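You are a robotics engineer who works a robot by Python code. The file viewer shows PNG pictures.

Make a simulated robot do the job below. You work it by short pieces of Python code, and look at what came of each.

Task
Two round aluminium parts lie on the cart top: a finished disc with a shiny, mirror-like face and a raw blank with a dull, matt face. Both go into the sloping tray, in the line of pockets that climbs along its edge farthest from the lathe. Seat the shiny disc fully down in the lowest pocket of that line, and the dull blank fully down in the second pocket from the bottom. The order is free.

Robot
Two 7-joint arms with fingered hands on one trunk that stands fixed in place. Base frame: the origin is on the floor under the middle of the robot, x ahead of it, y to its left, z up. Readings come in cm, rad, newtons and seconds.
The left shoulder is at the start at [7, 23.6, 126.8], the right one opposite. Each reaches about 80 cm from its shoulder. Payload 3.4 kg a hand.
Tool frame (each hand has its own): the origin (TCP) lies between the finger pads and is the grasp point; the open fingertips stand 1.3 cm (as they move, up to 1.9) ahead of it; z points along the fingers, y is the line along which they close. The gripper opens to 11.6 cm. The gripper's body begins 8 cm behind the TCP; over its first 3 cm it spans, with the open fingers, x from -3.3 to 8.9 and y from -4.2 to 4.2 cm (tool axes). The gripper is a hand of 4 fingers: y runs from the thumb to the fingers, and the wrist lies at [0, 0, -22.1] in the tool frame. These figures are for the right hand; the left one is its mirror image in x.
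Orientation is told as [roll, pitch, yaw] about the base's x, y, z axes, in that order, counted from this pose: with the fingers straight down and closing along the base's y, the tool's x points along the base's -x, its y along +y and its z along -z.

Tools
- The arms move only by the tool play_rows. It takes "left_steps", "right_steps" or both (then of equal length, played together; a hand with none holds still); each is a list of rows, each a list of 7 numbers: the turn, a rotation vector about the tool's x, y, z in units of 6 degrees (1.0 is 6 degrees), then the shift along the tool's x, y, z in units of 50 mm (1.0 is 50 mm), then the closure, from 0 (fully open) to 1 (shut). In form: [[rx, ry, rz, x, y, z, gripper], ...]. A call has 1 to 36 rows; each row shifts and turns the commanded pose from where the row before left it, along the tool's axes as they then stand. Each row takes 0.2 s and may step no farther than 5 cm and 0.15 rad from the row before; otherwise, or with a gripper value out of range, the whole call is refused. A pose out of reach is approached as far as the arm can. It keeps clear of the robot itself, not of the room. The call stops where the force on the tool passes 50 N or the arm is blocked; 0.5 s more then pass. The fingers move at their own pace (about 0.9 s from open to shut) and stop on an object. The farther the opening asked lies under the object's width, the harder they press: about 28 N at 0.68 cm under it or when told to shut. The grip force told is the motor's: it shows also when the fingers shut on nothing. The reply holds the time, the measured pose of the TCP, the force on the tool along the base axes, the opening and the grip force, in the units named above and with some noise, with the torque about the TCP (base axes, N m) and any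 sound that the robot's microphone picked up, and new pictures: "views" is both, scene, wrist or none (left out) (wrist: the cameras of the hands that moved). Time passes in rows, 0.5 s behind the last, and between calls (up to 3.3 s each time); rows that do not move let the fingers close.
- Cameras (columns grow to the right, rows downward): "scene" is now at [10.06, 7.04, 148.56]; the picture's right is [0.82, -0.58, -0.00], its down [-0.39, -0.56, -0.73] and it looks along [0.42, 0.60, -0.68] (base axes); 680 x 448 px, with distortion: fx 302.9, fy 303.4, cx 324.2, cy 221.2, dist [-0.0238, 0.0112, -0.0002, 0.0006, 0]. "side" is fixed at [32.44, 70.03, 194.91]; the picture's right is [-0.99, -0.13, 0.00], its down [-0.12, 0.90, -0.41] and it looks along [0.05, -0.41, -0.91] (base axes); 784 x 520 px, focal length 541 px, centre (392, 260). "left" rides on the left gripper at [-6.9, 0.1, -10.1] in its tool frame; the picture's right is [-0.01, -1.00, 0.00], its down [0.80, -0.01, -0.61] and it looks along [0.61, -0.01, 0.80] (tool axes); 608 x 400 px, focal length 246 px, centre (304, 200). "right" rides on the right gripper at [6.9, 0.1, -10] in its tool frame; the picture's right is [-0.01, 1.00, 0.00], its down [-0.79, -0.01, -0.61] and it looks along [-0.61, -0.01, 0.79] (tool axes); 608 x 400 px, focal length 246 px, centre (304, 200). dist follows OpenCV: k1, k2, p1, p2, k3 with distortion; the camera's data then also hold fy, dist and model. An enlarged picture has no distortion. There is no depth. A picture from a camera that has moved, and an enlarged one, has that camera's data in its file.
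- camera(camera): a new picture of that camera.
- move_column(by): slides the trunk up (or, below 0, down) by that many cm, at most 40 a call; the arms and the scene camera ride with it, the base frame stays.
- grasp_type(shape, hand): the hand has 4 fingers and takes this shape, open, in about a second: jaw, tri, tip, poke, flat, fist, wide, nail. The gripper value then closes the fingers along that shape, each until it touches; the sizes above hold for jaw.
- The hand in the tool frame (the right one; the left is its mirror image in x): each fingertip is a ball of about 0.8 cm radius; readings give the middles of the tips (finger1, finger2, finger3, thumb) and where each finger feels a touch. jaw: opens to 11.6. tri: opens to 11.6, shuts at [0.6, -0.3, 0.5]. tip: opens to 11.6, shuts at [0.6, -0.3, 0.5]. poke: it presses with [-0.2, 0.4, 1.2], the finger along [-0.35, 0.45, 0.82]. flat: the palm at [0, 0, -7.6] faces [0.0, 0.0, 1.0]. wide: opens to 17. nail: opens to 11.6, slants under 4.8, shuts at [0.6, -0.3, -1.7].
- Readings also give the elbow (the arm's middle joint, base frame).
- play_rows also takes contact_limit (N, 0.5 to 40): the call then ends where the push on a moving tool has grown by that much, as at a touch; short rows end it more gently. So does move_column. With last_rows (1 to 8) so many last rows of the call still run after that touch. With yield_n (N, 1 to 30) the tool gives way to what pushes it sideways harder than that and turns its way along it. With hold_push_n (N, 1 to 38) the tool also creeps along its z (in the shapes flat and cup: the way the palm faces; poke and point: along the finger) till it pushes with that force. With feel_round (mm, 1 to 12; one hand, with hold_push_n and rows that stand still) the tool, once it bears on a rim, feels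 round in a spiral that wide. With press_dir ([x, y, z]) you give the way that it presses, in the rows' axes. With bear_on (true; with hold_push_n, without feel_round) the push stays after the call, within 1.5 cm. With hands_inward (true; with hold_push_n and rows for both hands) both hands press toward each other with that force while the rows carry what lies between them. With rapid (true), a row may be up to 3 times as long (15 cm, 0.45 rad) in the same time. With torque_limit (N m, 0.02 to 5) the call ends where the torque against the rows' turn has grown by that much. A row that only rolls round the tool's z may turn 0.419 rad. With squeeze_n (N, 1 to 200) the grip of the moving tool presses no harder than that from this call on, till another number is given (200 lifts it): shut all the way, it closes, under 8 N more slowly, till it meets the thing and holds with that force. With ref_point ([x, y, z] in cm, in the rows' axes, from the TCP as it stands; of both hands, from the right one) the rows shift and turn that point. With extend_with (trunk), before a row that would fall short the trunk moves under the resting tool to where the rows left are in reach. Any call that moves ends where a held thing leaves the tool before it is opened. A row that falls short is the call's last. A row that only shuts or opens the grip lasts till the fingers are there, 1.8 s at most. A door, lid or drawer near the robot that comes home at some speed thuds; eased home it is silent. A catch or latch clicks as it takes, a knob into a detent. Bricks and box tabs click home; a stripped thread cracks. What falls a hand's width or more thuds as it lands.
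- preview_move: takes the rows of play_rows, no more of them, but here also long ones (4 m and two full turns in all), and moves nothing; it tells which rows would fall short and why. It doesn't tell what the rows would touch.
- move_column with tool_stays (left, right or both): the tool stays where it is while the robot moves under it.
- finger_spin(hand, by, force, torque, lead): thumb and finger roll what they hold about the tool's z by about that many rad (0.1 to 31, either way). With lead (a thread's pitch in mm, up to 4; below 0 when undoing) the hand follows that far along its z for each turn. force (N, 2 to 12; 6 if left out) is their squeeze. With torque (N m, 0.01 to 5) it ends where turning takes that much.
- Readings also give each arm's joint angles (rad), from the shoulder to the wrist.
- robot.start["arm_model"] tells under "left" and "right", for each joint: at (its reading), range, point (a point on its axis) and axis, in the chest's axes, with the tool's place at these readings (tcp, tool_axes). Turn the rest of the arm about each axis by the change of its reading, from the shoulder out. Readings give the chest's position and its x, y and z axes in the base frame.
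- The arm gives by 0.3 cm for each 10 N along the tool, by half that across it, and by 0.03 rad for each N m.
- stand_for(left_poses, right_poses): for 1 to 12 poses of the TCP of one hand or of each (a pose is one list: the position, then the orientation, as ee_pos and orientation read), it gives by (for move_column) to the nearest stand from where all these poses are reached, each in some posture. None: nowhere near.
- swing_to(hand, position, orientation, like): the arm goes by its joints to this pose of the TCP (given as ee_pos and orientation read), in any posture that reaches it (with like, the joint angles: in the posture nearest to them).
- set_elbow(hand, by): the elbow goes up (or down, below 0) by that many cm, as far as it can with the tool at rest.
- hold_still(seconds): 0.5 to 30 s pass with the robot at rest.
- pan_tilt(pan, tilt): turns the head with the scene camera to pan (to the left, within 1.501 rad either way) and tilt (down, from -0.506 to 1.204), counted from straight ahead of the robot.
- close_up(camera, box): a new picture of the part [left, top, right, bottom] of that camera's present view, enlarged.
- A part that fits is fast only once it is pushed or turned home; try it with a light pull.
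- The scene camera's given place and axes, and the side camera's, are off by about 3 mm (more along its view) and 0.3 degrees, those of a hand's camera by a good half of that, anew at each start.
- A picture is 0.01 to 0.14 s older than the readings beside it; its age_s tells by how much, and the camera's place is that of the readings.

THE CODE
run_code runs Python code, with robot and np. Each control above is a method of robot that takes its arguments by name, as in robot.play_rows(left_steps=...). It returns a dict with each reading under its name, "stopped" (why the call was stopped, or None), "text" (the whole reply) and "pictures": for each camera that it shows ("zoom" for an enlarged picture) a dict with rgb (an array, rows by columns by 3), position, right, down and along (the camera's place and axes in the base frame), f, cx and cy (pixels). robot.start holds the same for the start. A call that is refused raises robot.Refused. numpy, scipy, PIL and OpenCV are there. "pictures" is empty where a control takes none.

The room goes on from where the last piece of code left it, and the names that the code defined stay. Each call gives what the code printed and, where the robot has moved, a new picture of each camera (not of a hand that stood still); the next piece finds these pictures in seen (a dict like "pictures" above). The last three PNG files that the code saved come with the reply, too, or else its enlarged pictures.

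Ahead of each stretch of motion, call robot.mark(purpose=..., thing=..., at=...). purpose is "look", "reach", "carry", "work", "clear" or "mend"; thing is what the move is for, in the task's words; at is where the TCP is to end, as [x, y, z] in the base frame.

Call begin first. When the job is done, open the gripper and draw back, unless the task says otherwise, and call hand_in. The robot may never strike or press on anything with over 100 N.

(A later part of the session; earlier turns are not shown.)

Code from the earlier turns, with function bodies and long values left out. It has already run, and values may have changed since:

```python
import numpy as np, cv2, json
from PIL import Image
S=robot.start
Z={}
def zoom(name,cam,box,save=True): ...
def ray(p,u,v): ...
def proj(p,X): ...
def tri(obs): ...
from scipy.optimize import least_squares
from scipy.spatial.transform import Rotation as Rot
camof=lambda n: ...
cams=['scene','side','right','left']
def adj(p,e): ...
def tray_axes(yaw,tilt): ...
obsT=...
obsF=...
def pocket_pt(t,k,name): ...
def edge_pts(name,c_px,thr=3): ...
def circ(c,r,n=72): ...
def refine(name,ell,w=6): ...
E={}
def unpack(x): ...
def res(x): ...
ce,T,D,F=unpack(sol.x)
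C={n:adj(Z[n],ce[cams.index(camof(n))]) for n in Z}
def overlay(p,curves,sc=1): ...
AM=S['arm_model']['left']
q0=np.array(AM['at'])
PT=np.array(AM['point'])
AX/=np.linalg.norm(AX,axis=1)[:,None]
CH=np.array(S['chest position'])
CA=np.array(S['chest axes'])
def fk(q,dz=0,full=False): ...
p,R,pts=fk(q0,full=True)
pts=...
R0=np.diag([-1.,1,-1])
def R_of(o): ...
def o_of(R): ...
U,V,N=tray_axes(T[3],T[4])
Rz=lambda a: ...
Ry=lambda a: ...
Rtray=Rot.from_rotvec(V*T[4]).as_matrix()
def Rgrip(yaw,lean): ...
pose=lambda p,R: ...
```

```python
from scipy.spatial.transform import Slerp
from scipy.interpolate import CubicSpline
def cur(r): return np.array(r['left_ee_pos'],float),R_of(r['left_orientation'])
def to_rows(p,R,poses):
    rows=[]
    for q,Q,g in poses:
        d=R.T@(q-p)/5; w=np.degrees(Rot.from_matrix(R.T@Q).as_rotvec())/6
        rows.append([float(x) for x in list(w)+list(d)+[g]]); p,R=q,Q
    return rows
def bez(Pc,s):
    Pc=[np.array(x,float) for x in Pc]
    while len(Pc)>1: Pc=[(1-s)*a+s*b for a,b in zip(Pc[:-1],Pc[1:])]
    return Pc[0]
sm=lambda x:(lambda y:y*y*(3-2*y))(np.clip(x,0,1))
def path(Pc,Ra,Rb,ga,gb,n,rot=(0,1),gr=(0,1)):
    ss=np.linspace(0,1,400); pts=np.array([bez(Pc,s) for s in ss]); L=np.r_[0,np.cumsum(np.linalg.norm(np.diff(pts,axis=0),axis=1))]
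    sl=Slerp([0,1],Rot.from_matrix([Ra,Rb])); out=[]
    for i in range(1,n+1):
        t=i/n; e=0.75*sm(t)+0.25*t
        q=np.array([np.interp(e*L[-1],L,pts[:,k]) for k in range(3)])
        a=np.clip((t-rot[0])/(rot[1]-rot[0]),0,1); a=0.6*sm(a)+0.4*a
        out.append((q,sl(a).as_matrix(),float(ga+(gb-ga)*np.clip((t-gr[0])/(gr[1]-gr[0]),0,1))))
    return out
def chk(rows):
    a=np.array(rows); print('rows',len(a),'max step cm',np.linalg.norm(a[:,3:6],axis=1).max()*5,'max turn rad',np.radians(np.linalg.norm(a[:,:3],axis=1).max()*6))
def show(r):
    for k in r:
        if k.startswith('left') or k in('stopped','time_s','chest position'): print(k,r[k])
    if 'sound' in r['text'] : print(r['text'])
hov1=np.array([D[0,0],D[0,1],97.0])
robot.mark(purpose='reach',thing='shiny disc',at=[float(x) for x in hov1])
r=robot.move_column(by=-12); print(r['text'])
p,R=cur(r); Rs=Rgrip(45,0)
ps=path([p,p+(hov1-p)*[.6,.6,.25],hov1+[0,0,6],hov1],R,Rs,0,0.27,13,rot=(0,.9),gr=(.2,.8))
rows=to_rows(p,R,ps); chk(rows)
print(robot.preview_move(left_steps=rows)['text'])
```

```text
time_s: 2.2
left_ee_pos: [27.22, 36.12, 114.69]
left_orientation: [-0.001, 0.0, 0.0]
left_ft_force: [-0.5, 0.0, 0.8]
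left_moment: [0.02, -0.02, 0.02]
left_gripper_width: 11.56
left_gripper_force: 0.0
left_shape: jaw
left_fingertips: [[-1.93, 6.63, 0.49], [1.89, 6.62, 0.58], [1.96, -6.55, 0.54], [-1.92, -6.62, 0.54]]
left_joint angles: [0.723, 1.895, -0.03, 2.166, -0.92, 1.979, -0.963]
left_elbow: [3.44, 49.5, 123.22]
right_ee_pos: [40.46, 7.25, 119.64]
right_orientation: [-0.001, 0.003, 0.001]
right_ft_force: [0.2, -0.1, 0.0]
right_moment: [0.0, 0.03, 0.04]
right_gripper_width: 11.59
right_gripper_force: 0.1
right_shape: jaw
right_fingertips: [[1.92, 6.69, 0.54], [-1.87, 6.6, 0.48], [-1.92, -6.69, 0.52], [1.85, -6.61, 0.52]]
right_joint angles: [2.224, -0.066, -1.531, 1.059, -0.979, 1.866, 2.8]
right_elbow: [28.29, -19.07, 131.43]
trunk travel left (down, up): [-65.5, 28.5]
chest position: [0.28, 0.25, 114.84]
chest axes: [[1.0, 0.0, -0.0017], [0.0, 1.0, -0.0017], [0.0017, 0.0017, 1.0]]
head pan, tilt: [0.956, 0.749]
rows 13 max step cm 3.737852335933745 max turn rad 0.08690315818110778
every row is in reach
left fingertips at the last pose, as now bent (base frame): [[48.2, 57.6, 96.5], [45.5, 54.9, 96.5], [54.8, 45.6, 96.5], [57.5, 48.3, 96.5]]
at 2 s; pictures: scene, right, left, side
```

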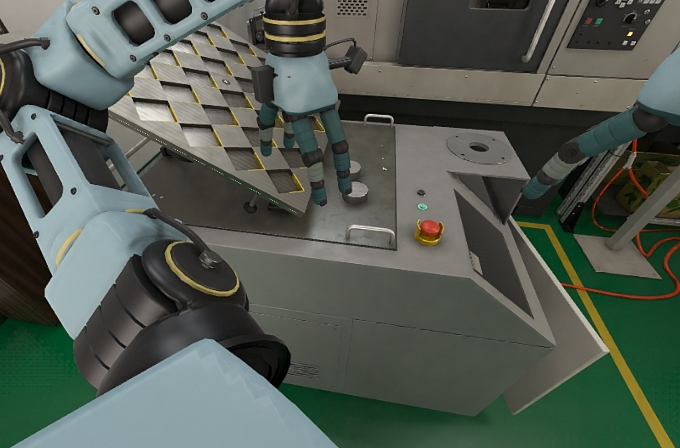

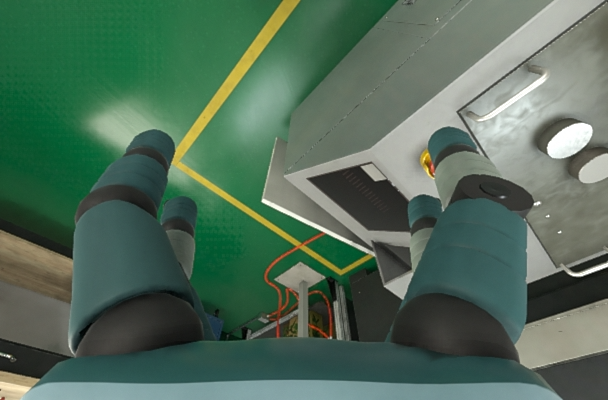

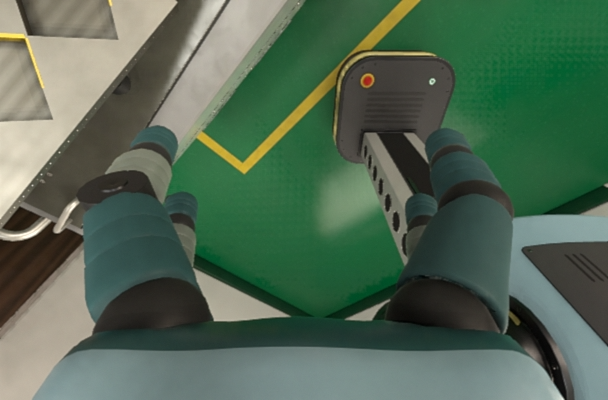

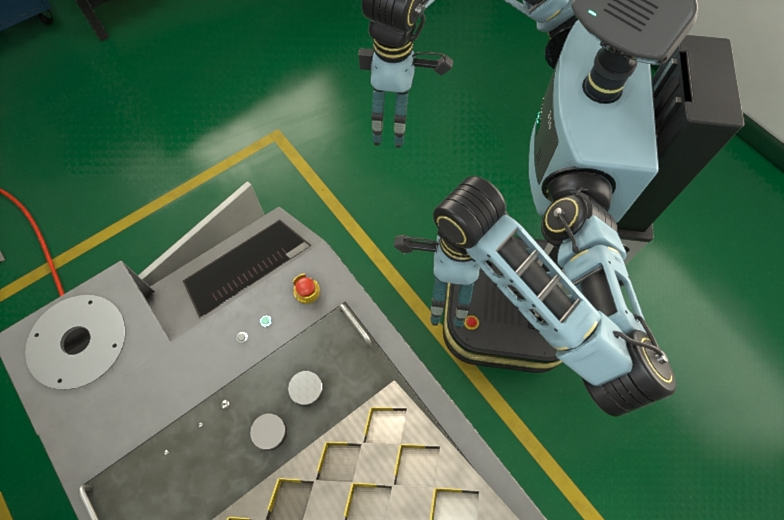

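```python
LOG=[]
def play(rows,**k):
    r=robot.play_rows(left_steps=rows,**k); LOG.append(r); show(r); return r
r=play(rows)
cmd=(ps[-1][0],ps[-1][1])
print(r['text'][-300:])
zoom('l_h1','left',[0,0,608,400],save=False)
print({a:b for a,b in Z['l_h1'].items() if a!='rgb'})
```

```text
stopped None
time_s 6.3
left_ee_pos [51.36, 51.64, 96.97]
left_orientation [-0.002, -0.003, 0.786]
left_ft_force [-0.8, -0.2, 0.2]
left_moment [-0.02, 0.0, 0.03]
left_gripper_width 8.44
left_gripper_force 0.2
left_shape jaw
left_fingertips [[-1.97, 5.04, 0.49], [1.82, 4.99, 0.48], [1.95, -4.96, 0.55], [-1.91, -5.01, 0.5]]
left_joint angles [-0.813, 2.269, 0.321, 1.093, -0.857, 1.302, -0.963]
left_elbow [22.05, 44.05, 125.28]
left joints allow a turn about the tool's z of [2.094, -4.189]
chest position [0.41, 0.11, 114.86]
6, 2.805]
right_elbow: [28.36, -18.93, 131.42]
left joints allow a turn about the tool's z of: [2.094, -4.189]
trunk travel left (down, up): [-65.5, 28.5]
chest position: [0.41, 0.11, 114.86]
chest axes: [[1.0, 0.0, -0.0027], [0.0, 1.0, -0.0019], [0.0027, 0.0019, 1.0]]
head pan, tilt: [0.956, 0.749]
{'position': array([ 56.3 ,  56.65, 106.92]), 'right': array([ 0.714, -0.7  ,  0.002]), 'down': array([-0.558, -0.568,  0.605]), 'along': array([-0.422, -0.433, -0.796]), 'f': 245.8, 'cx': 304.0, 'cy': 200.0, 'age_s': 0.115}
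at 6 s; pictures: scene, left, side, 047_zoom.png
```

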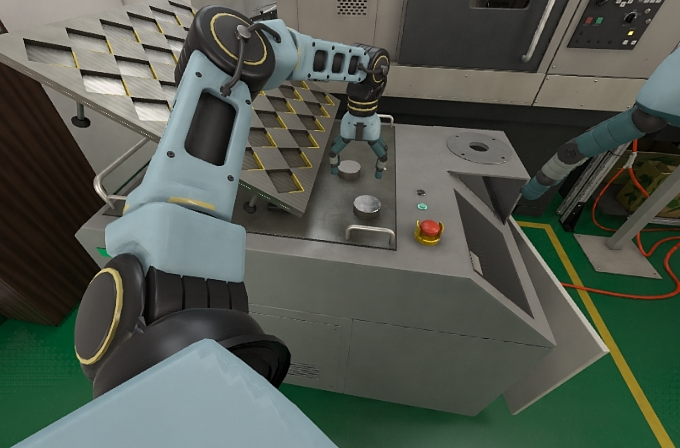

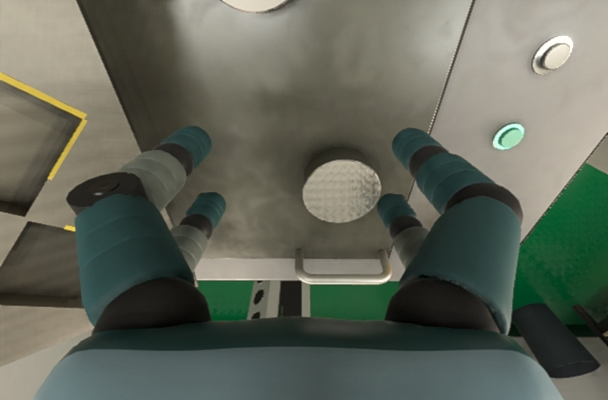

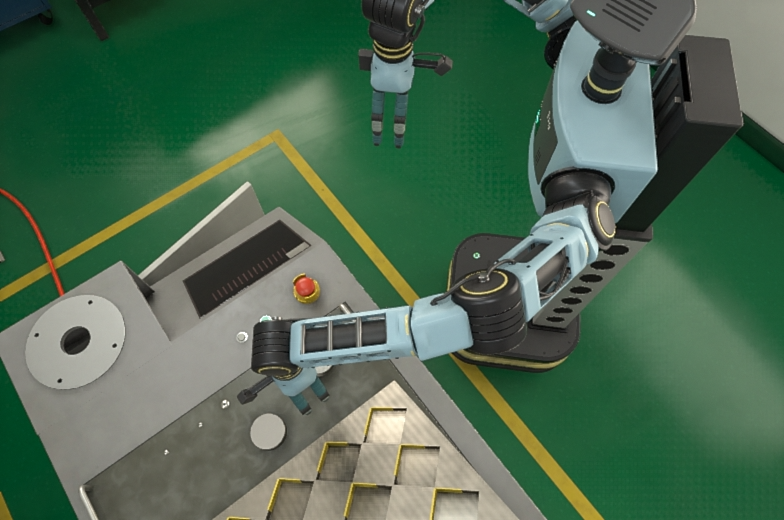

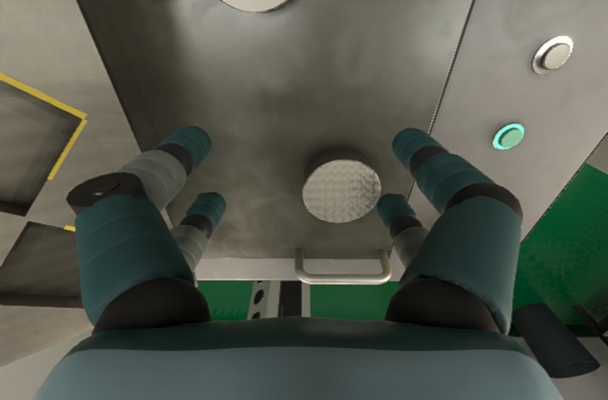

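```python
print(r['text'])
zoom('l_d1','left',[280,130,410,240])
zoom('sc_d1','scene',[320,145,410,235])
zoom('l_p3','left',[0,50,160,320])
```

```text
time_s: 6.3
left_ee_pos: [51.36, 51.64, 96.97]
left_orientation: [-0.002, -0.003, 0.786]
left_ft_force: [-0.8, -0.2, 0.2]
left_moment: [-0.02, 0.0, 0.03]
left_gripper_width: 8.44
left_gripper_force: 0.2
left_shape: jaw
left_fingertips: [[-1.97, 5.04, 0.49], [1.82, 4.99, 0.48], [1.95, -4.96, 0.55], [-1.91, -5.01, 0.5]]
left_joint angles: [-0.813, 2.269, 0.321, 1.093, -0.857, 1.302, -0.963]
left_elbow: [22.05, 44.05, 125.28]
right_ee_pos: [40.47, 7.27, 119.6]
right_orientation: [-0.001, 0.004, 0.001]
right_ft_force: [0.9, 0.6, -0.5]
right_moment: [0.0, 0.03, 0.05]
right_gripper_width: 11.59
right_gripper_force: 0.2
right_shape: jaw
right_fingertips: [[1.92, 6.69, 0.54], [-1.87, 6.6, 0.48], [-1.92, -6.69, 0.52], [1.85, -6.61, 0.52]]
right_joint angles: [2.225, -0.063, -1.529, 1.065, -0.979, 1.866, 2.805]
right_elbow: [28.36, -18.93, 131.42]
left joints allow a turn about the tool's z of: [2.094, -4.189]
trunk travel left (down, up): [-65.5, 28.5]
chest position: [0.41, 0.11, 114.86]
chest axes: [[1.0, 0.0, -0.0027], [0.0, 1.0, -0.0019], [0.0027, 0.0019, 1.0]]
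head pan, tilt: [0.956, 0.749]
at 6 s; pictures: l_d1.png, sc_d1.png, l_p3.png
```

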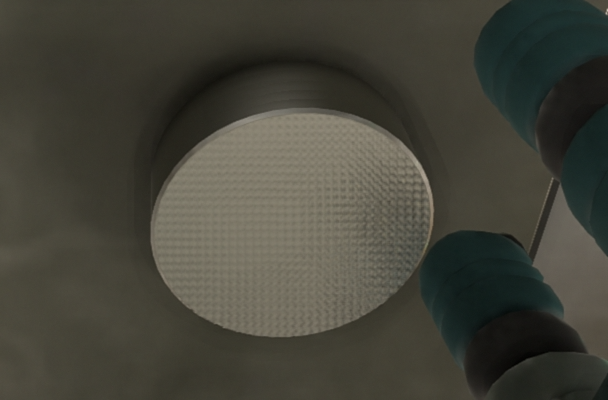

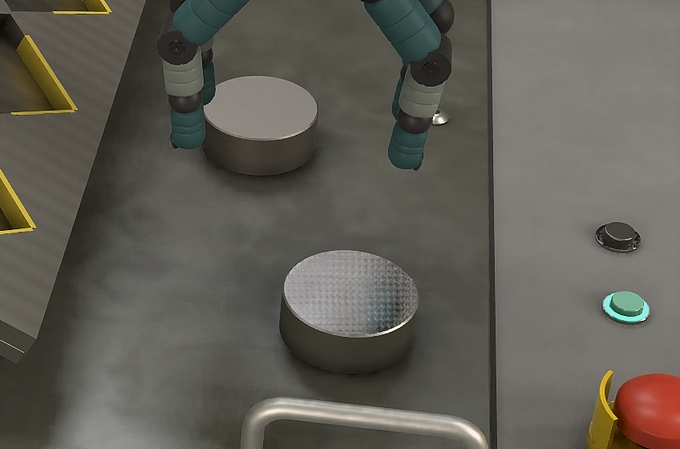

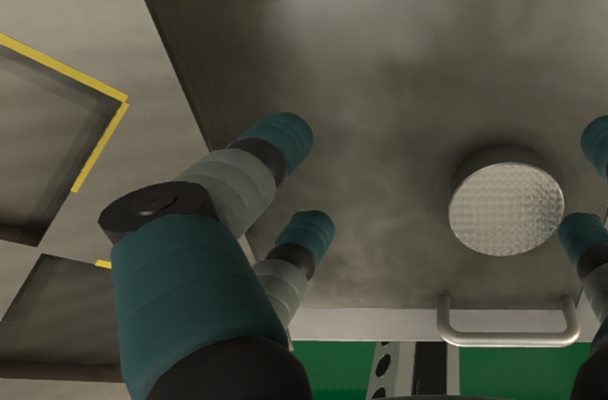

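```python
zoom('l_p4','left',[0,60,110,160],save=True)
def fit_ell(n,pts,sign=1):
    ell=cv2.fitEllipse(np.array(pts,np.float32))
    for it in range(2):
        e=refine(n,ell,6 if it==0 else 3); ell=cv2.fitEllipse(e.astype(np.float32))
    print(n,len(e),np.round(np.r_[ell[0],ell[1],ell[2]],1)); return e
E2={}
E2[('sc_d1',2)]=fit_ell('sc_d1',[(284,288),(345,250),(418,298),(355,335),(305,322),(395,265)])
e=fit_ell('sc_d1',[(204,107),(260,76),(317,108),(260,139),(222,131),(298,131)]); E2[('sc_d1',1)]=e[e[:,0]>222]
e=fit_ell('l_d1',[(154,230),(300,112),(430,212),(280,337),(200,145),(385,298),(395,143),(190,305)]); E2[('l_d1',2)]=e
for (n,i),e in E2.items():
    p_=Z[n]; X=np.array([(lambda o,d:o+d*(90.3-o[2])/d[2])(*ray(p_,u,v)) for u,v in e])
    s=least_squares(lambda c:np.linalg.norm(X[:,:2]-c[:2],axis=1)-c[2],[*X[:,:2].mean(0),3.1],loss='soft_l1',f_scale=.03); print(n,i,s.x,np.std(s.fun))
    im=Z[n]['rgb'].copy()
    for u,v in e: cv2.circle(im,(int(round(u)),int(round(v))),1,(255,0,0),-1)
    if n[0]=='l': Image.fromarray(im).save('e.png')
for n in ['l_h1','l_d1','l_p3','l_p4']: print(Z[n]['position'],Z[n]['along'])
```

```text
sc_d1 72 [350.7 293.5  86.8 134.8  96.6]
sc_d1 71 [260.6 108.   65.2 112.   92. ]
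l_d1 72 [291.5 221.8 226.6 285.3  78.3]
sc_d1 2 [50.578 46.588  3.236] 0.03753901816643016
sc_d1 1 [57.064 61.719  3.256] 0.03495149360737814
l_d1 2 [50.139 45.868  3.218] 0.007154677716083284
[ 56.3   56.65 106.92] [-0.422 -0.433 -0.796]
[ 56.3   56.65 106.92] [-0.422 -0.433 -0.796]
[ 56.3   56.65 106.92] [-0.422 -0.433 -0.796]
[ 56.3   56.65 106.92] [-0.422 -0.433 -0.796]
at 6 s; pictures: l_p4.png, e.png
```

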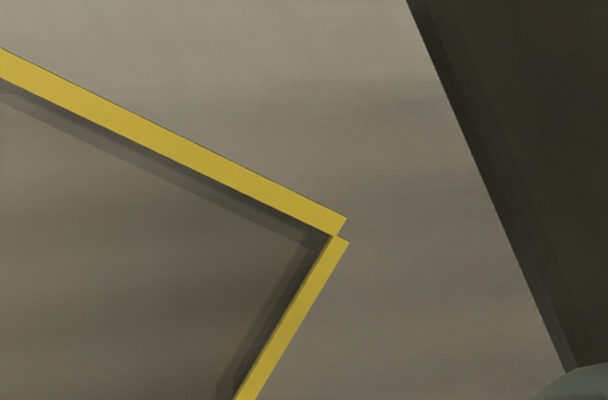

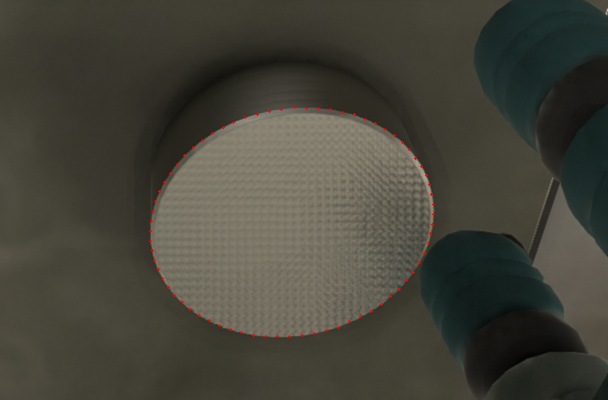

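```python
def adj2(p,e,w):
    B=np.array([p['right'],p['down'],p['along']]).T
    return adj(p,np.r_[B@e[:3]+w[:3],B@e[3:]+w[3:]])
def ppt(t,k,name):
    j=0
    if isinstance(k,tuple): k,j=k
    U,V,N=tray_axes(t[3],t[4]); return pocket_pt(t,k,name)+j*t[8]*V
obsT2=obsT+[('sc_p1',(0,1),'low',628,52),('sc_p1',(0,1),'near',386,89),('sd_p1',(0,1),'near',121,440),('sd_p2',(1,1),'near',151,441),('sc_p2',(1,1),'near',397,77),('l_p2',(1,1),'near',107,66),
 ('l_p4',(0,1),'low',335,236),('l_p3',(0,1),'near',38,247),('l_p3',0,'far',43,254)]
EE={**E,**E2}
RAD={k:3.17 for k in EE}; RAD[('l_d1',2)]=3.2
def shot(n): return (camof(n),)+tuple(np.round(Z[n]['position'],2))
def bundle(x_init=None,verbose=True):
    used=sorted({o[0] for o in obsT2}|{k[0] for k in EE}|{o[0] for v in obsF.values() for o in v})
    shots=sorted({shot(n) for n in used}); ns=len(shots); nd=1+max(k[1] for k in EE)
    def unp(x): return x[:24].reshape(4,6),x[24:33],x[33],x[34],x[35:41].reshape(2,3),x[41:41+2*nd].reshape(nd,2),x[41+2*nd:].reshape(ns,6)
    def cams_(x):
        ce,t,zt,rad,F,Dd,w=unp(x); return {n:adj2(Z[n],ce[cams.index(camof(n))],w[shots.index(shot(n))]) for n in used}
    def res(x):
        ce,t,zt,rad,F,Dd,w=unp(x); C=cams_(x); r=[]
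        for i in range(4):
            s=1 if i<2 else .55
            r+=list(ce[i,:3]/(np.array([.25,.25,.35])*s))+list(ce[i,3:]/(np.radians(.25)*s))
        for i in range(ns): r+=list(w[i,:3]/0.05)+list(w[i,3:]/0.001)
        for n,k,nm,u,v in obsT2: r+=list((proj(C[n],ppt(t,k,nm))[0]-[u,v])/1.5)
        for j,(k,o) in enumerate(obsF.items()):
            for n,u,v in o: r+=list((proj(C[n],F[j])[0]-[u,v])/1.5)
        for (n,i),e in EE.items():
            p=C[n]; d=p['along']+np.outer((e[:,0]-p['cx'])/p['f'],p['right'])+np.outer((e[:,1]-p['cy'])/p['f'],p['down'])
            X=p['position']+d*((zt-p['position'][2])/d[:,2])[:,None]
            r+=list((np.linalg.norm(X[:,:2]-Dd[i],axis=1)-rad-(RAD[(n,i)]-3.17))/0.15)
        return np.array(r)
    dd=np.array([[51.56,51.69],[56.8,60.5],[50.1,45.9],[56.8,60.5]])[:nd]
    x0=np.r_[np.zeros(24),T,9.92,90.3,3.17,F.ravel(),dd.ravel(),np.zeros(6*ns)]
    s=least_squares(res,x0,loss='soft_l1'); out=unp(s.x); sd=unp(np.sqrt(np.diag(np.linalg.inv(s.jac.T@s.jac))))
    if verbose:
        print('cam',np.c_[out[0][:,:3],np.degrees(out[0][:,3:])]);print('tray',out[1],np.degrees(out[1][3:5]),'sd',sd[1]);print('ztop',out[2],sd[2],'rad',out[3]);print(out[5],sd[5]);print(out[6])
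        k=24+6*ns; print(np.round(s.fun[k:k+2*len(obsT2)].reshape(-1,2).T*1.5,1), s.cost)
    return out,cams_(s.x)
B,C=bundle()
```

```text
cam [[-0.109  0.323  0.014 -0.093  0.244  0.082]
 [ 0.106 -0.041  0.164  0.086  0.102 -0.235]
 [ 0.063  0.052  0.199 -0.057 -0.015 -0.053]
 [ 0.073  0.335 -0.026 -0.047 -0.053 -0.062]]
tray [34.904 57.272 96.647  2.357  0.509  6.794  9.883  1.083  9.891] [135.065  29.148] sd [0.112 0.109 0.208 0.002 0.003 0.018 0.025 0.041 0.028]
ztop 90.58126608073393 0.21927691476888592 rad 3.164697016953426
[[51.271 51.703]
 [56.475 60.481]
 [50.025 45.661]] [[0.134 0.114]
 [0.141 0.124]
 [0.134 0.117]]
[[-0.015  0.008  0.014  0.     0.     0.   ]
 [ 0.014 -0.011 -0.002 -0.    -0.    -0.   ]
 [ 0.011  0.008 -0.004 -0.    -0.     0.   ]
 [-0.021 -0.011 -0.001  0.    -0.     0.   ]
 [ 0.013  0.009 -0.005 -0.     0.    -0.   ]
 [-0.004 -0.003 -0.002 -0.     0.     0.   ]]
[[-0.2 -0.4 -0.4  0.8 -0.8 -0.4  0.4  0.4  1.2 -0.1  0.2 -0.4 -0.8 -0.5
  -2.2  0.4  1.6  0.6  0.6  0.5 -3.1  2.  -0.1  0.1 -0.3  0.  -0.4  0.1
  -1.2  0.9 -0.4  0.7  1.4 -0.2 -0.3 -0.6 -0.2 -0.3  0.2 -0.1  0.2  0.4
  -0.7 -0.7]
 [ 0.9  0.7 -0.7 -0.7  0.8  0.1  0.3 -1.2 -0.   1.1  0.6 -0.1  0.1 -0.1
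  -0.3  0.4  0.8 -0.5  0.9 -1.2  1.2 -0.4 -0.2 -1.  -0.5  0.6  0.   0.1
   0.1 -0.3 -1.2  0.9  1.   0.6  0.2 -1.1 -0.4 -0.1 -0.1 -0.5  0.7 -0.1
   0.5 -0.9]] 39.72746730196998
at 6 s; pictures: none, as the robot has not moved
```

```python
tgt=np.array([50.05,45.72,93.0])
robot.mark(purpose='reach',thing='shiny disc',at=[50.05,45.72,90.4])
p,R=cmd
ps=path([p,np.r_[p[:2]*.4+tgt[:2]*.6,96.6],np.r_[tgt[:2],95.5],tgt],R,Rs,.27,.27,5)
rows=to_rows(p,R,ps); chk(rows)
r=play(rows); cmd=ps[-1][:2]
zoom('l_d2','left',[230,100,380,230])
zoom('sc_d2','scene',[325,160,415,235])
zoom('l_p5','left',[0,0,160,220])
```

```text
rows 5 max step cm 2.1889477910330717 max turn rad 9.476346269835221e-17
stopped None
time_s 7.8
left_ee_pos [50.01, 45.68, 92.98]
left_orientation [0.0, -0.003, 0.786]
left_ft_force [0.3, -0.2, -0.2]
left_moment [0.0, 0.02, -0.01]
left_gripper_width 8.44
left_gripper_force 0.0
left_shape jaw
left_fingertips [[-1.97, 5.04, 0.49], [1.82, 4.99, 0.48], [1.95, -4.96, 0.55], [-1.91, -5.01, 0.5]]
left_joint angles [-0.738, 2.265, 0.262, 1.4, -0.922, 1.14, -0.747]
left_elbow [21.26, 44.1, 126.45]
left joints allow a turn about the tool's z of [2.269, -4.014]
chest position [0.42, 0.11, 114.86]
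at 8 s; pictures: scene, left, side, l_d2.png, sc_d2.png, l_p5.png
```

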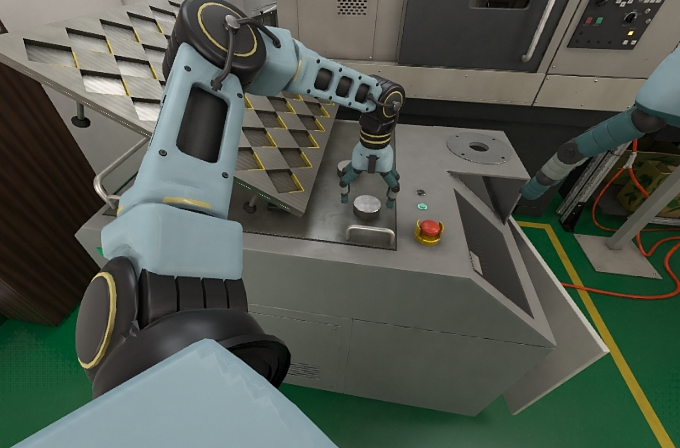

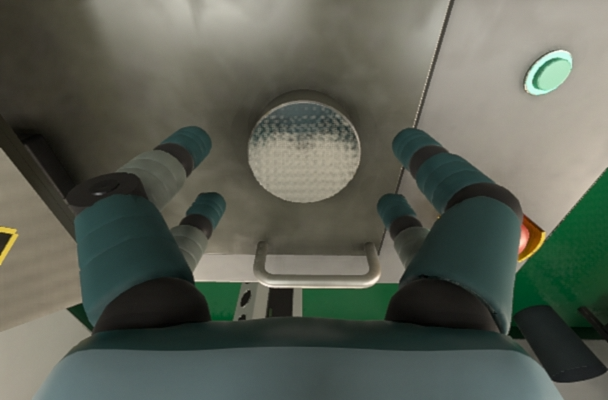

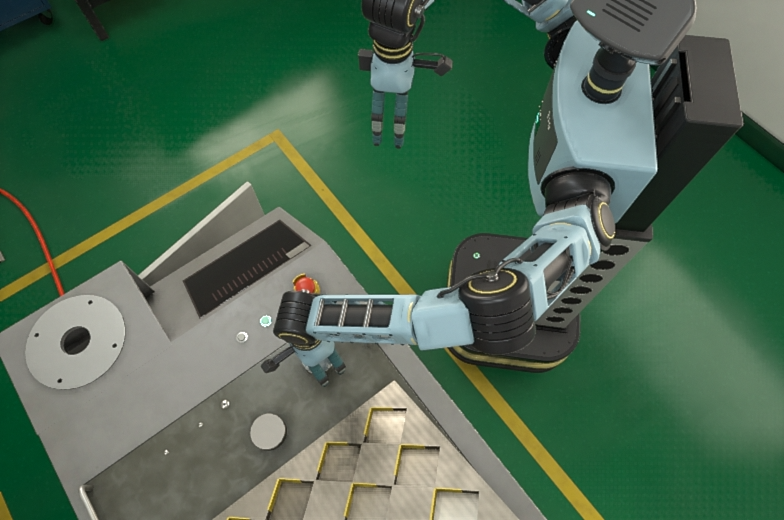

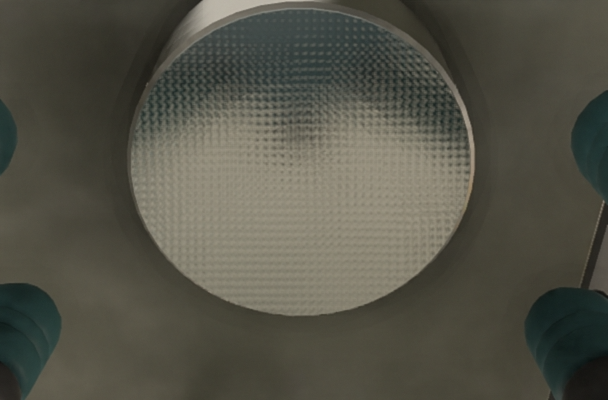

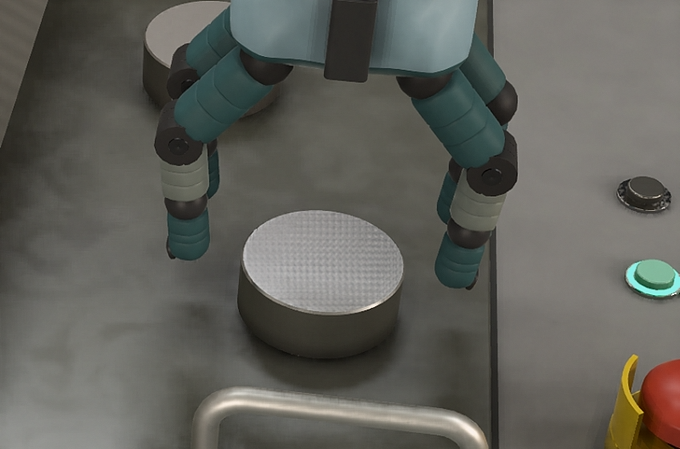

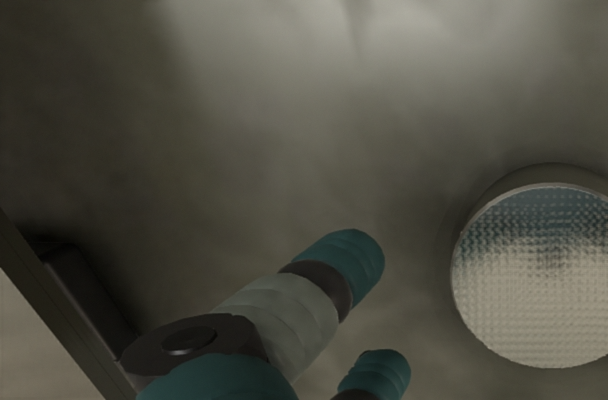

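```python
e=fit_ell('l_d2',[(128,160),(303,3),(474,160),(303,316),(180,45),(425,45),(180,272),(425,272)])
e=e[e[:,1]>70]; EE[('l_d2',2)]=e; RAD[('l_d2',2)]=3.2
e2=fit_ell('sc_d2',[(243,255),(318,210),(404,266),(330,312),(265,293),(380,228)]); EE[('sc_d2',2)]=e2; RAD[('sc_d2',2)]=3.17
B,C=bundle()
ft=np.array(r['left_fingertips']); p,R=cur(r); tips=cmd[0]+ft@R.T
def spheres(p_,Xs,rad,im=None,sc=2):
    im=cv2.resize(np.ascontiguousarray(p_['rgb']),None,fx=sc,fy=sc,interpolation=cv2.INTER_CUBIC)
    for X in Xs:
        d=X-p_['position']; L=np.linalg.norm(d); d/=L; a=np.cross(d,[0,0,1.]); a/=np.linalg.norm(a); b=np.cross(d,a)
        for t in np.linspace(0,6.28,40):
            u,v=proj(p_,X+rad*(a*np.cos(t)+b*np.sin(t)))[0]; cv2.circle(im,(int(round((u+.5)*sc-.5)),int(round((v+.5)*sc-.5))),1,(255,0,0),-1)
    return im
Image.fromarray(spheres(C['sc_d2'],tips,.8)).save('t1.png')
pl=adj2(seen['left'],B[0][3],np.zeros(6)); Image.fromarray(spheres(pl,tips,.8)).save('t2.png')
print(Z['l_d2']['position'], R.T@(Z['l_d2']['position']-p),R.T@(Z['l_d2']['position']-cmd[0]))
```

```text
l_d2 65 [301.  157.7 314.7 345.8  89.9]
sc_d2 72 [323.2 262.1 103.9 161.2  97.1]
cam [[-0.082  0.33   0.016 -0.116  0.273  0.085]
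 [ 0.092 -0.035  0.196  0.098  0.096 -0.202]
 [ 0.044  0.059  0.229 -0.061 -0.037 -0.046]
 [ 0.073  0.259 -0.046 -0.067 -0.025 -0.057]]
tray [34.95  57.247 96.609  2.357  0.508  6.794  9.885  1.084  9.892] [135.045  29.133] sd [0.114 0.11  0.201 0.002 0.003 0.018 0.025 0.041 0.027]
ztop 90.5432039096263 0.20944824662935044 rad 3.165722237021892
[[51.32  51.667]
 [56.527 60.442]
 [50.076 45.616]] [[0.13  0.115]
 [0.136 0.125]
 [0.128 0.116]]
[[-0.019  0.005  0.016  0.     0.     0.   ]
 [ 0.001  0.055 -0.001  0.    -0.    -0.   ]
 [ 0.014 -0.076 -0.001 -0.    -0.    -0.   ]
 [ 0.012  0.006 -0.004 -0.    -0.     0.   ]
 [-0.022 -0.007  0.     0.    -0.     0.   ]
 [ 0.012  0.006 -0.004 -0.     0.    -0.   ]
 [ 0.003 -0.002 -0.003 -0.     0.    -0.   ]
 [-0.003 -0.003 -0.003 -0.     0.     0.   ]]
[[-0.3 -0.4 -0.4  0.8 -0.8 -0.4  0.4  0.4  1.2 -0.1  0.2 -0.4 -0.8 -0.5
  -2.2  0.4  1.6  0.6  0.6  0.5 -3.1  2.  -0.2  0.2 -0.2  0.1 -0.4  0.1
  -1.1  0.9 -0.4  0.7  1.4 -0.2 -0.2 -0.7 -0.2 -0.3  0.3 -0.1  0.1  0.5
  -0.7 -0.7]
 [ 0.8  0.6 -0.8 -0.7  0.8  0.1  0.4 -1.2  0.   1.2  0.6 -0.1  0.  -0.1
  -0.4  0.4  0.8 -0.5  0.8 -1.2  1.2 -0.4 -0.2 -0.9 -0.4  0.7 -0.   0.2
   0.1 -0.3 -1.2  0.9  1.1  0.6  0.1 -1.2 -0.4 -0.  -0.1 -0.5  0.6 -0.
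   0.5 -1. ]] 44.572108459621965
[ 54.76  50.41 102.95] [-6.733 -0.018 -9.95 ] [-6.677 -0.018 -9.93 ]
at 8 s; pictures: t1.png, t2.png
```

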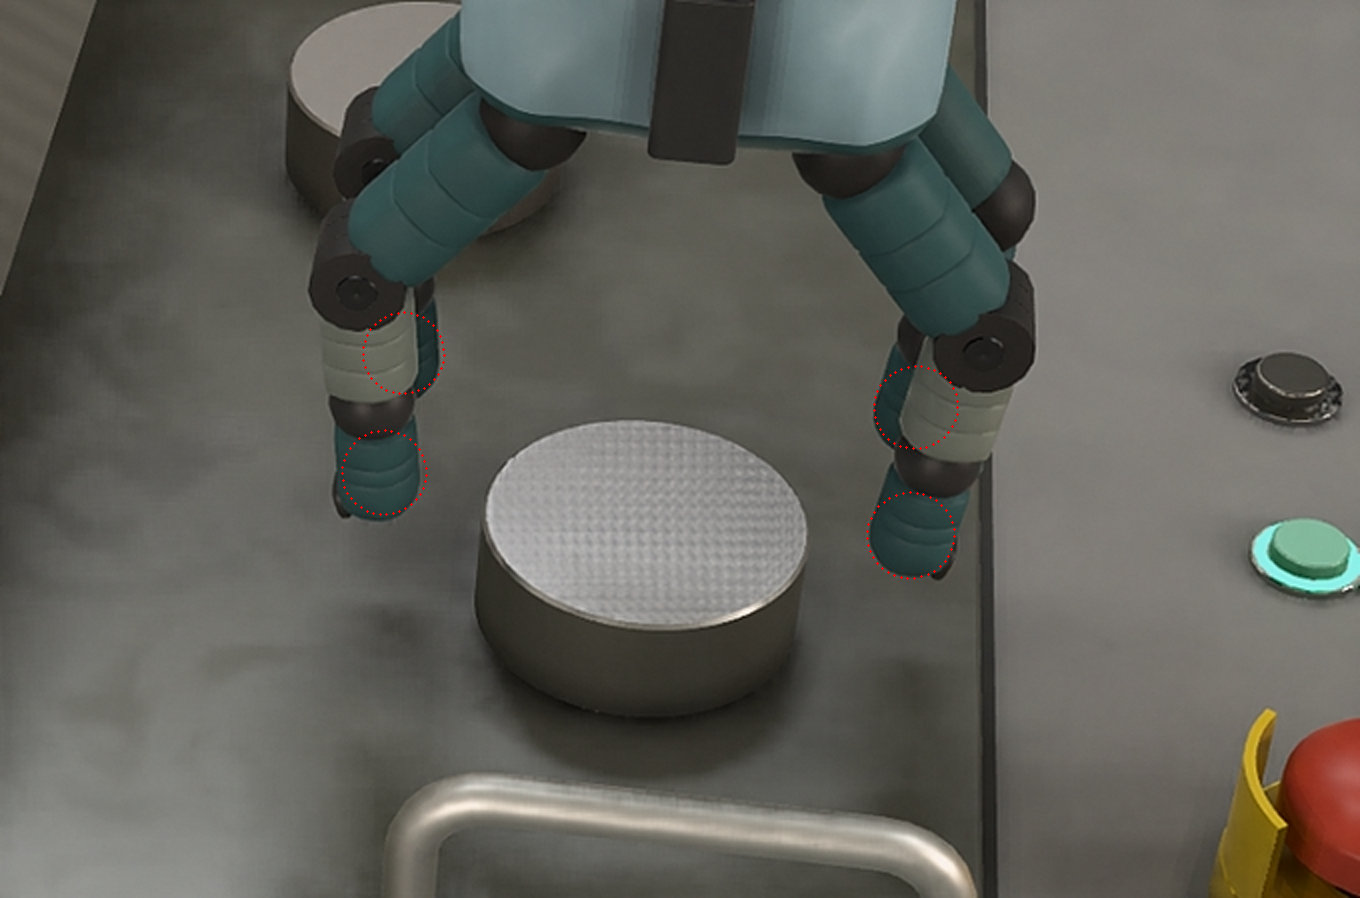

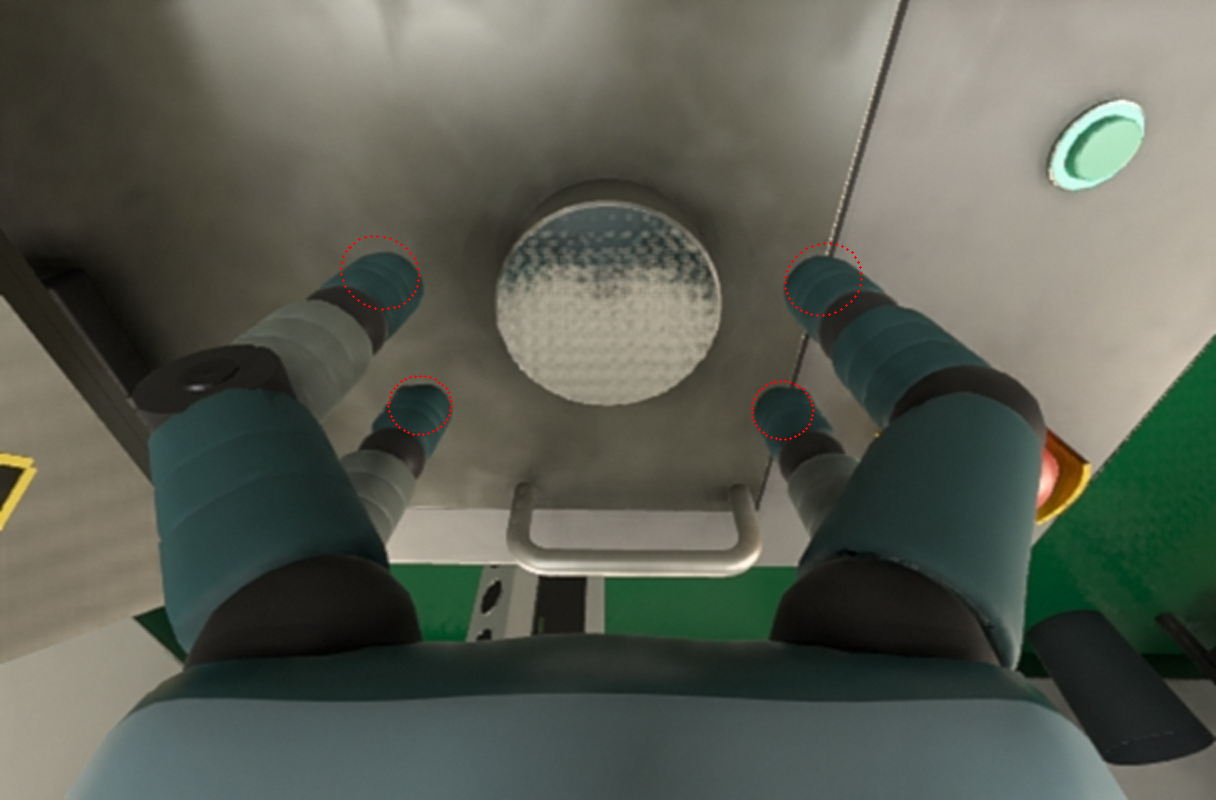

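```python
p,R=cmd; g=np.array([50.08,45.68,90.45])
ps=[(p+(g-p)*s,Rs,gg) for s,gg in[(.35,.27),(.75,.3),(1,.36),(1,.42),(1,1.)]]
rows=to_rows(p,R,ps); chk(rows)
r=play(rows,squeeze_n=18); cmd=ps[-1][:2]
print(r['text'])
zoom('l_g1','left',[200,100,410,260])
zoom('sc_g1','scene',[335,175,405,230])
```

```text
rows 5 max step cm 1.020196059588544 max turn rad 0.0
stopped None
time_s 10.7
left_ee_pos [50.07, 45.67, 90.41]
left_orientation [-0.002, -0.001, 0.786]
left_ft_force [0.2, -0.2, 0.0]
left_mean force [-0.04, -0.18, 0.07]
left_moment [0.04, 0.02, -0.01]
left_gripper_width 4.78
left_gripper_force 18.1
left_shape jaw
left_fingertips [[-1.88, 3.28, 0.4], [1.91, 3.18, 0.38], [1.88, -3.09, 0.44], [-1.87, -3.08, 0.38]]
left_touch [[-1.66, 2.81, 0.37], [1.59, 2.7, 0.36], [1.54, -2.72, 0.4], [-1.56, -2.72, 0.46]]
left_joint angles [-0.806, 2.265, 0.269, 1.391, -0.923, 1.082, -0.749]
left_elbow [22.13, 44.15, 125.39]
left joints allow a turn about the tool's z of [2.269, -4.014]
chest position [0.44, 0.11, 114.85]
time_s: 10.7
left_ee_pos: [50.07, 45.67, 90.41]
left_orientation: [-0.002, -0.001, 0.786]
left_ft_force: [0.2, -0.2, 0.0]
left_mean force: [-0.04, -0.18, 0.07]
left_moment: [0.04, 0.02, -0.01]
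left_gripper_width: 4.78
left_gripper_force: 18.1
left_shape: jaw
left_fingertips: [[-1.88, 3.28, 0.4], [1.91, 3.18, 0.38], [1.88, -3.09, 0.44], [-1.87, -3.08, 0.38]]
left_touch: [[-1.66, 2.81, 0.37], [1.59, 2.7, 0.36], [1.54, -2.72, 0.4], [-1.56, -2.72, 0.46]]
left_joint angles: [-0.806, 2.265, 0.269, 1.391, -0.923, 1.082, -0.749]
left_elbow: [22.13, 44.15, 125.39]
right_ee_pos: [40.5, 7.27, 119.59]
right_orientation: [-0.001, 0.004, 0.001]
right_ft_force: [0.5, -0.3, 0.8]
right_mean force: [0.0, 0.01, -0.03]
right_moment: [-0.01, 0.01, 0.04]
right_gripper_width: 11.59
right_gripper_force: 0.1
right_shape: jaw
right_fingertips: [[1.92, 6.69, 0.54], [-1.87, 6.6, 0.48], [-1.92, -6.69, 0.52], [1.85, -6.61, 0.52]]
right_joint angles: [2.225, -0.063, -1.529, 1.065, -0.979, 1.866, 2.805]
right_elbow: [28.53, -18.99, 131.28]
left joints allow a turn about the tool's z of: [2.269, -4.014]
trunk travel left (down, up): [-65.5, 28.5]
chest position: [0.44, 0.11, 114.85]
chest axes: [[1.0, 0.0, -0.003], [0.0, 1.0, -0.0019], [0.003, 0.0019, 1.0]]
head pan, tilt: [0.956, 0.749]
at 11 s; pictures: scene, left, side, l_g1.png, sc_g1.png
```

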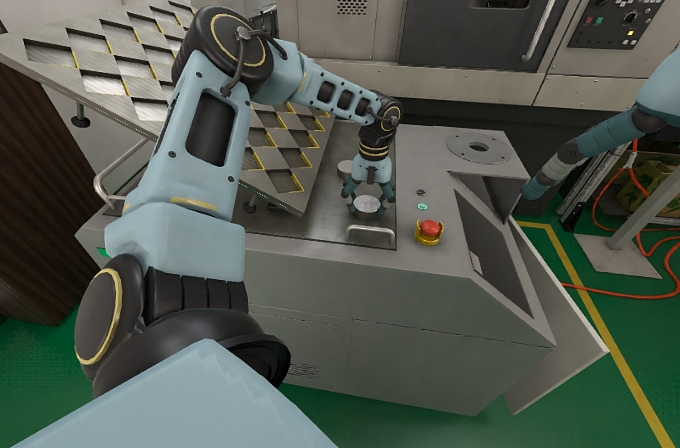

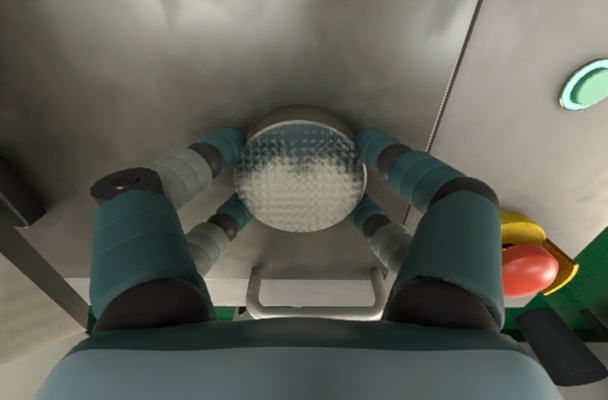

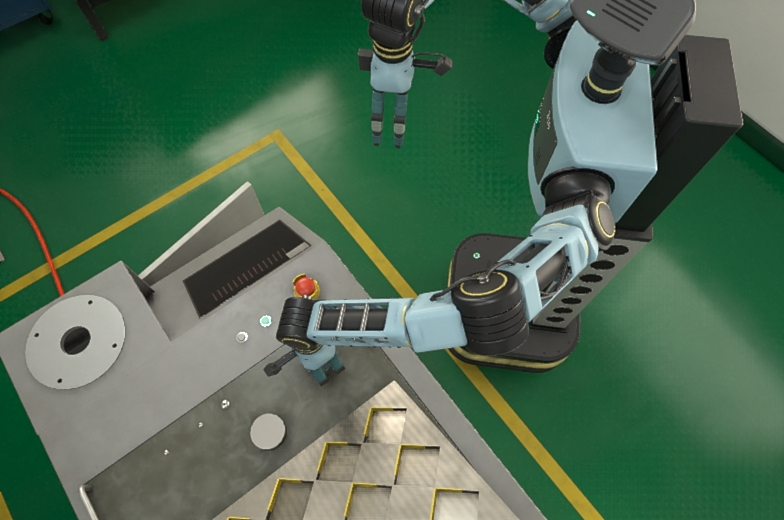

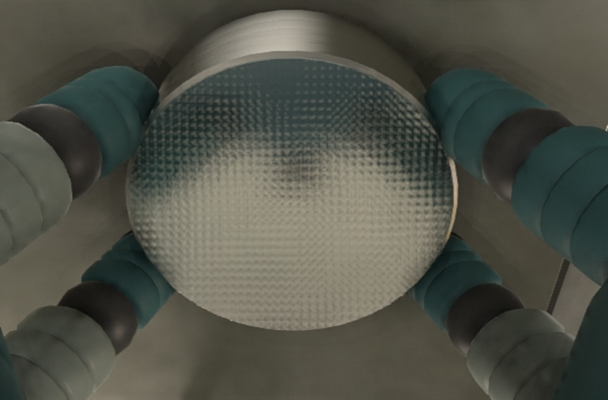

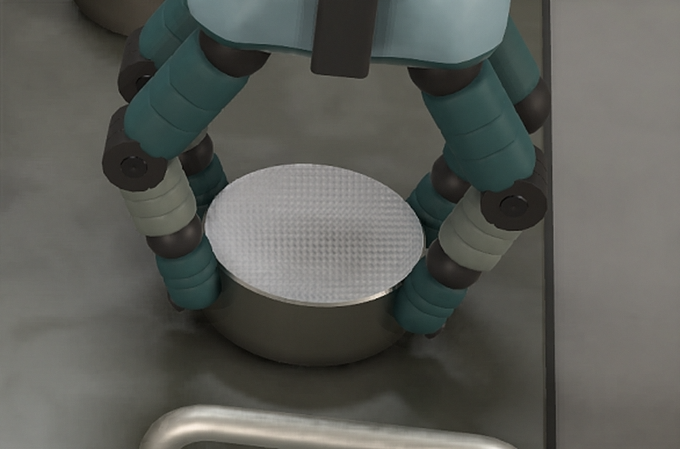

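```python
TT=B[1]; U,V,N=tray_axes(TT[3],TT[4]); Rtray=Rot.from_rotvec(V*TT[4]).as_matrix(); c0=ppt(TT,0,'c'); c1=ppt(TT,1,'c'); corner=B[4][0]
def clear(pts):
    pts=np.atleast_2d(pts); d=pts-corner; u=d@U; v=d@V; n=(pts-c0)@N
    return np.sqrt(np.maximum(-u,0)**2+np.maximum(-v,0)**2+np.maximum(np.maximum(n,0),-n-2)**2).min()
discT=circ([0,0,2.3],3.2,24)
Rp=Rtray@Rs; hp=c0+3.8*N
p,R=cmd
ps=path([p,p+[0,0,11],hp+7*N+[1,-1,0],hp],R,Rp,1,1,14,rot=(.2,.85))
print([round(clear(q+discT@Q.T),1) for q,Q,g in ps]); print(np.array([q for q,_,_ in ps]))
rows=to_rows(p,R,ps); chk(rows); print(robot.preview_move(left_steps=rows)['text'])
```

```text
[np.float64(10.9), np.float64(10.3), np.float64(9.6), np.float64(8.7), np.float64(7.9), np.float64(7.3), np.float64(7.2), np.float64(7.2), np.float64(6.8), np.float64(5.9), np.float64(4.7), np.float64(3.4), np.float64(2.2), np.float64(1.5)]
[[ 50.065  45.69   91.176]
 [ 49.968  45.754  92.392]
 [ 49.692  45.937  93.993]
 [ 49.133  46.31   95.839]
 [ 48.217  46.928  97.754]
 [ 46.927  47.807  99.545]
 [ 45.319  48.921 101.034]
 [ 43.503  50.204 102.081]
 [ 41.628  51.566 102.603]
 [ 39.864  52.895 102.574]
 [ 38.378  54.069 102.066]
 [ 37.287  54.988 101.273]
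 [ 36.602  55.607 100.474]
 [ 36.26   55.939  99.928]]
rows 14 max step cm 2.458304491482121 max turn rad 0.07238126461426728
every row is in reach
left fingertips at the last pose, as now bent (base frame): [[35.4, 59.4, 101.2], [32.7, 56.6, 101.2], [36.6, 52.8, 98.1], [39.3, 55.4, 98.1]]
at 11 s; pictures: scene, side
```

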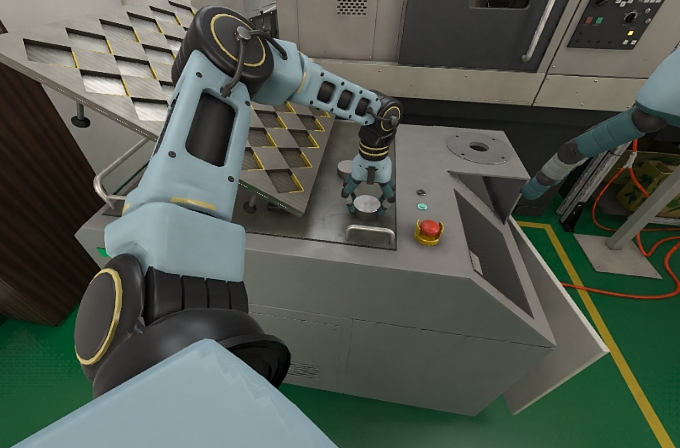

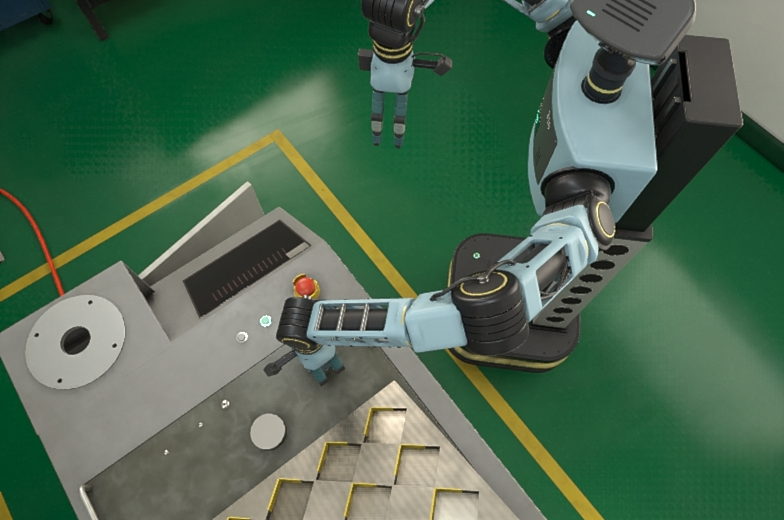

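```python
robot.mark(purpose='carry',thing='shiny disc',at=[float(x) for x in c0+1.25*N])
r=play(rows); cmd=ps[-1][:2]; print(cmd[0],o_of(cmd[1]))
zoom('l_c1','left',[150,20,460,280])
zoom('sc_c1','scene',[245,130,345,220])
zoom('sd_c1','side',[330,370,470,490])
```

```text
stopped None
time_s 14.0
left_ee_pos [36.26, 55.79, 100.01]
left_orientation [0.509, 0.003, 0.786]
left_ft_force [-0.4, 0.0, -1.9]
left_moment [-0.02, -0.03, -0.02]
left_gripper_width 4.8
left_gripper_force 18.0
left_shape jaw
left_fingertips [[-1.89, 3.18, 0.37], [1.91, 3.18, 0.38], [1.88, -3.09, 0.44], [-1.87, -3.08, 0.38]]
left_touch [[-1.59, 2.79, 0.41], [1.56, 2.86, 0.45], [1.64, -2.73, 0.57], [-1.73, -2.67, 0.4]]
left_joint angles [-0.325, 2.251, -0.086, 1.611, -1.246, 1.525, -0.724]
left_elbow [15.15, 45.22, 130.18]
left joints allow a turn about the tool's z of [2.269, -3.84]
chest position [0.39, 0.16, 114.89]
[36.26  55.939 99.928] [0.508 0.    0.785]
at 14 s; pictures: scene, left, side, l_c1.png, sc_c1.png, sd_c1.png
```

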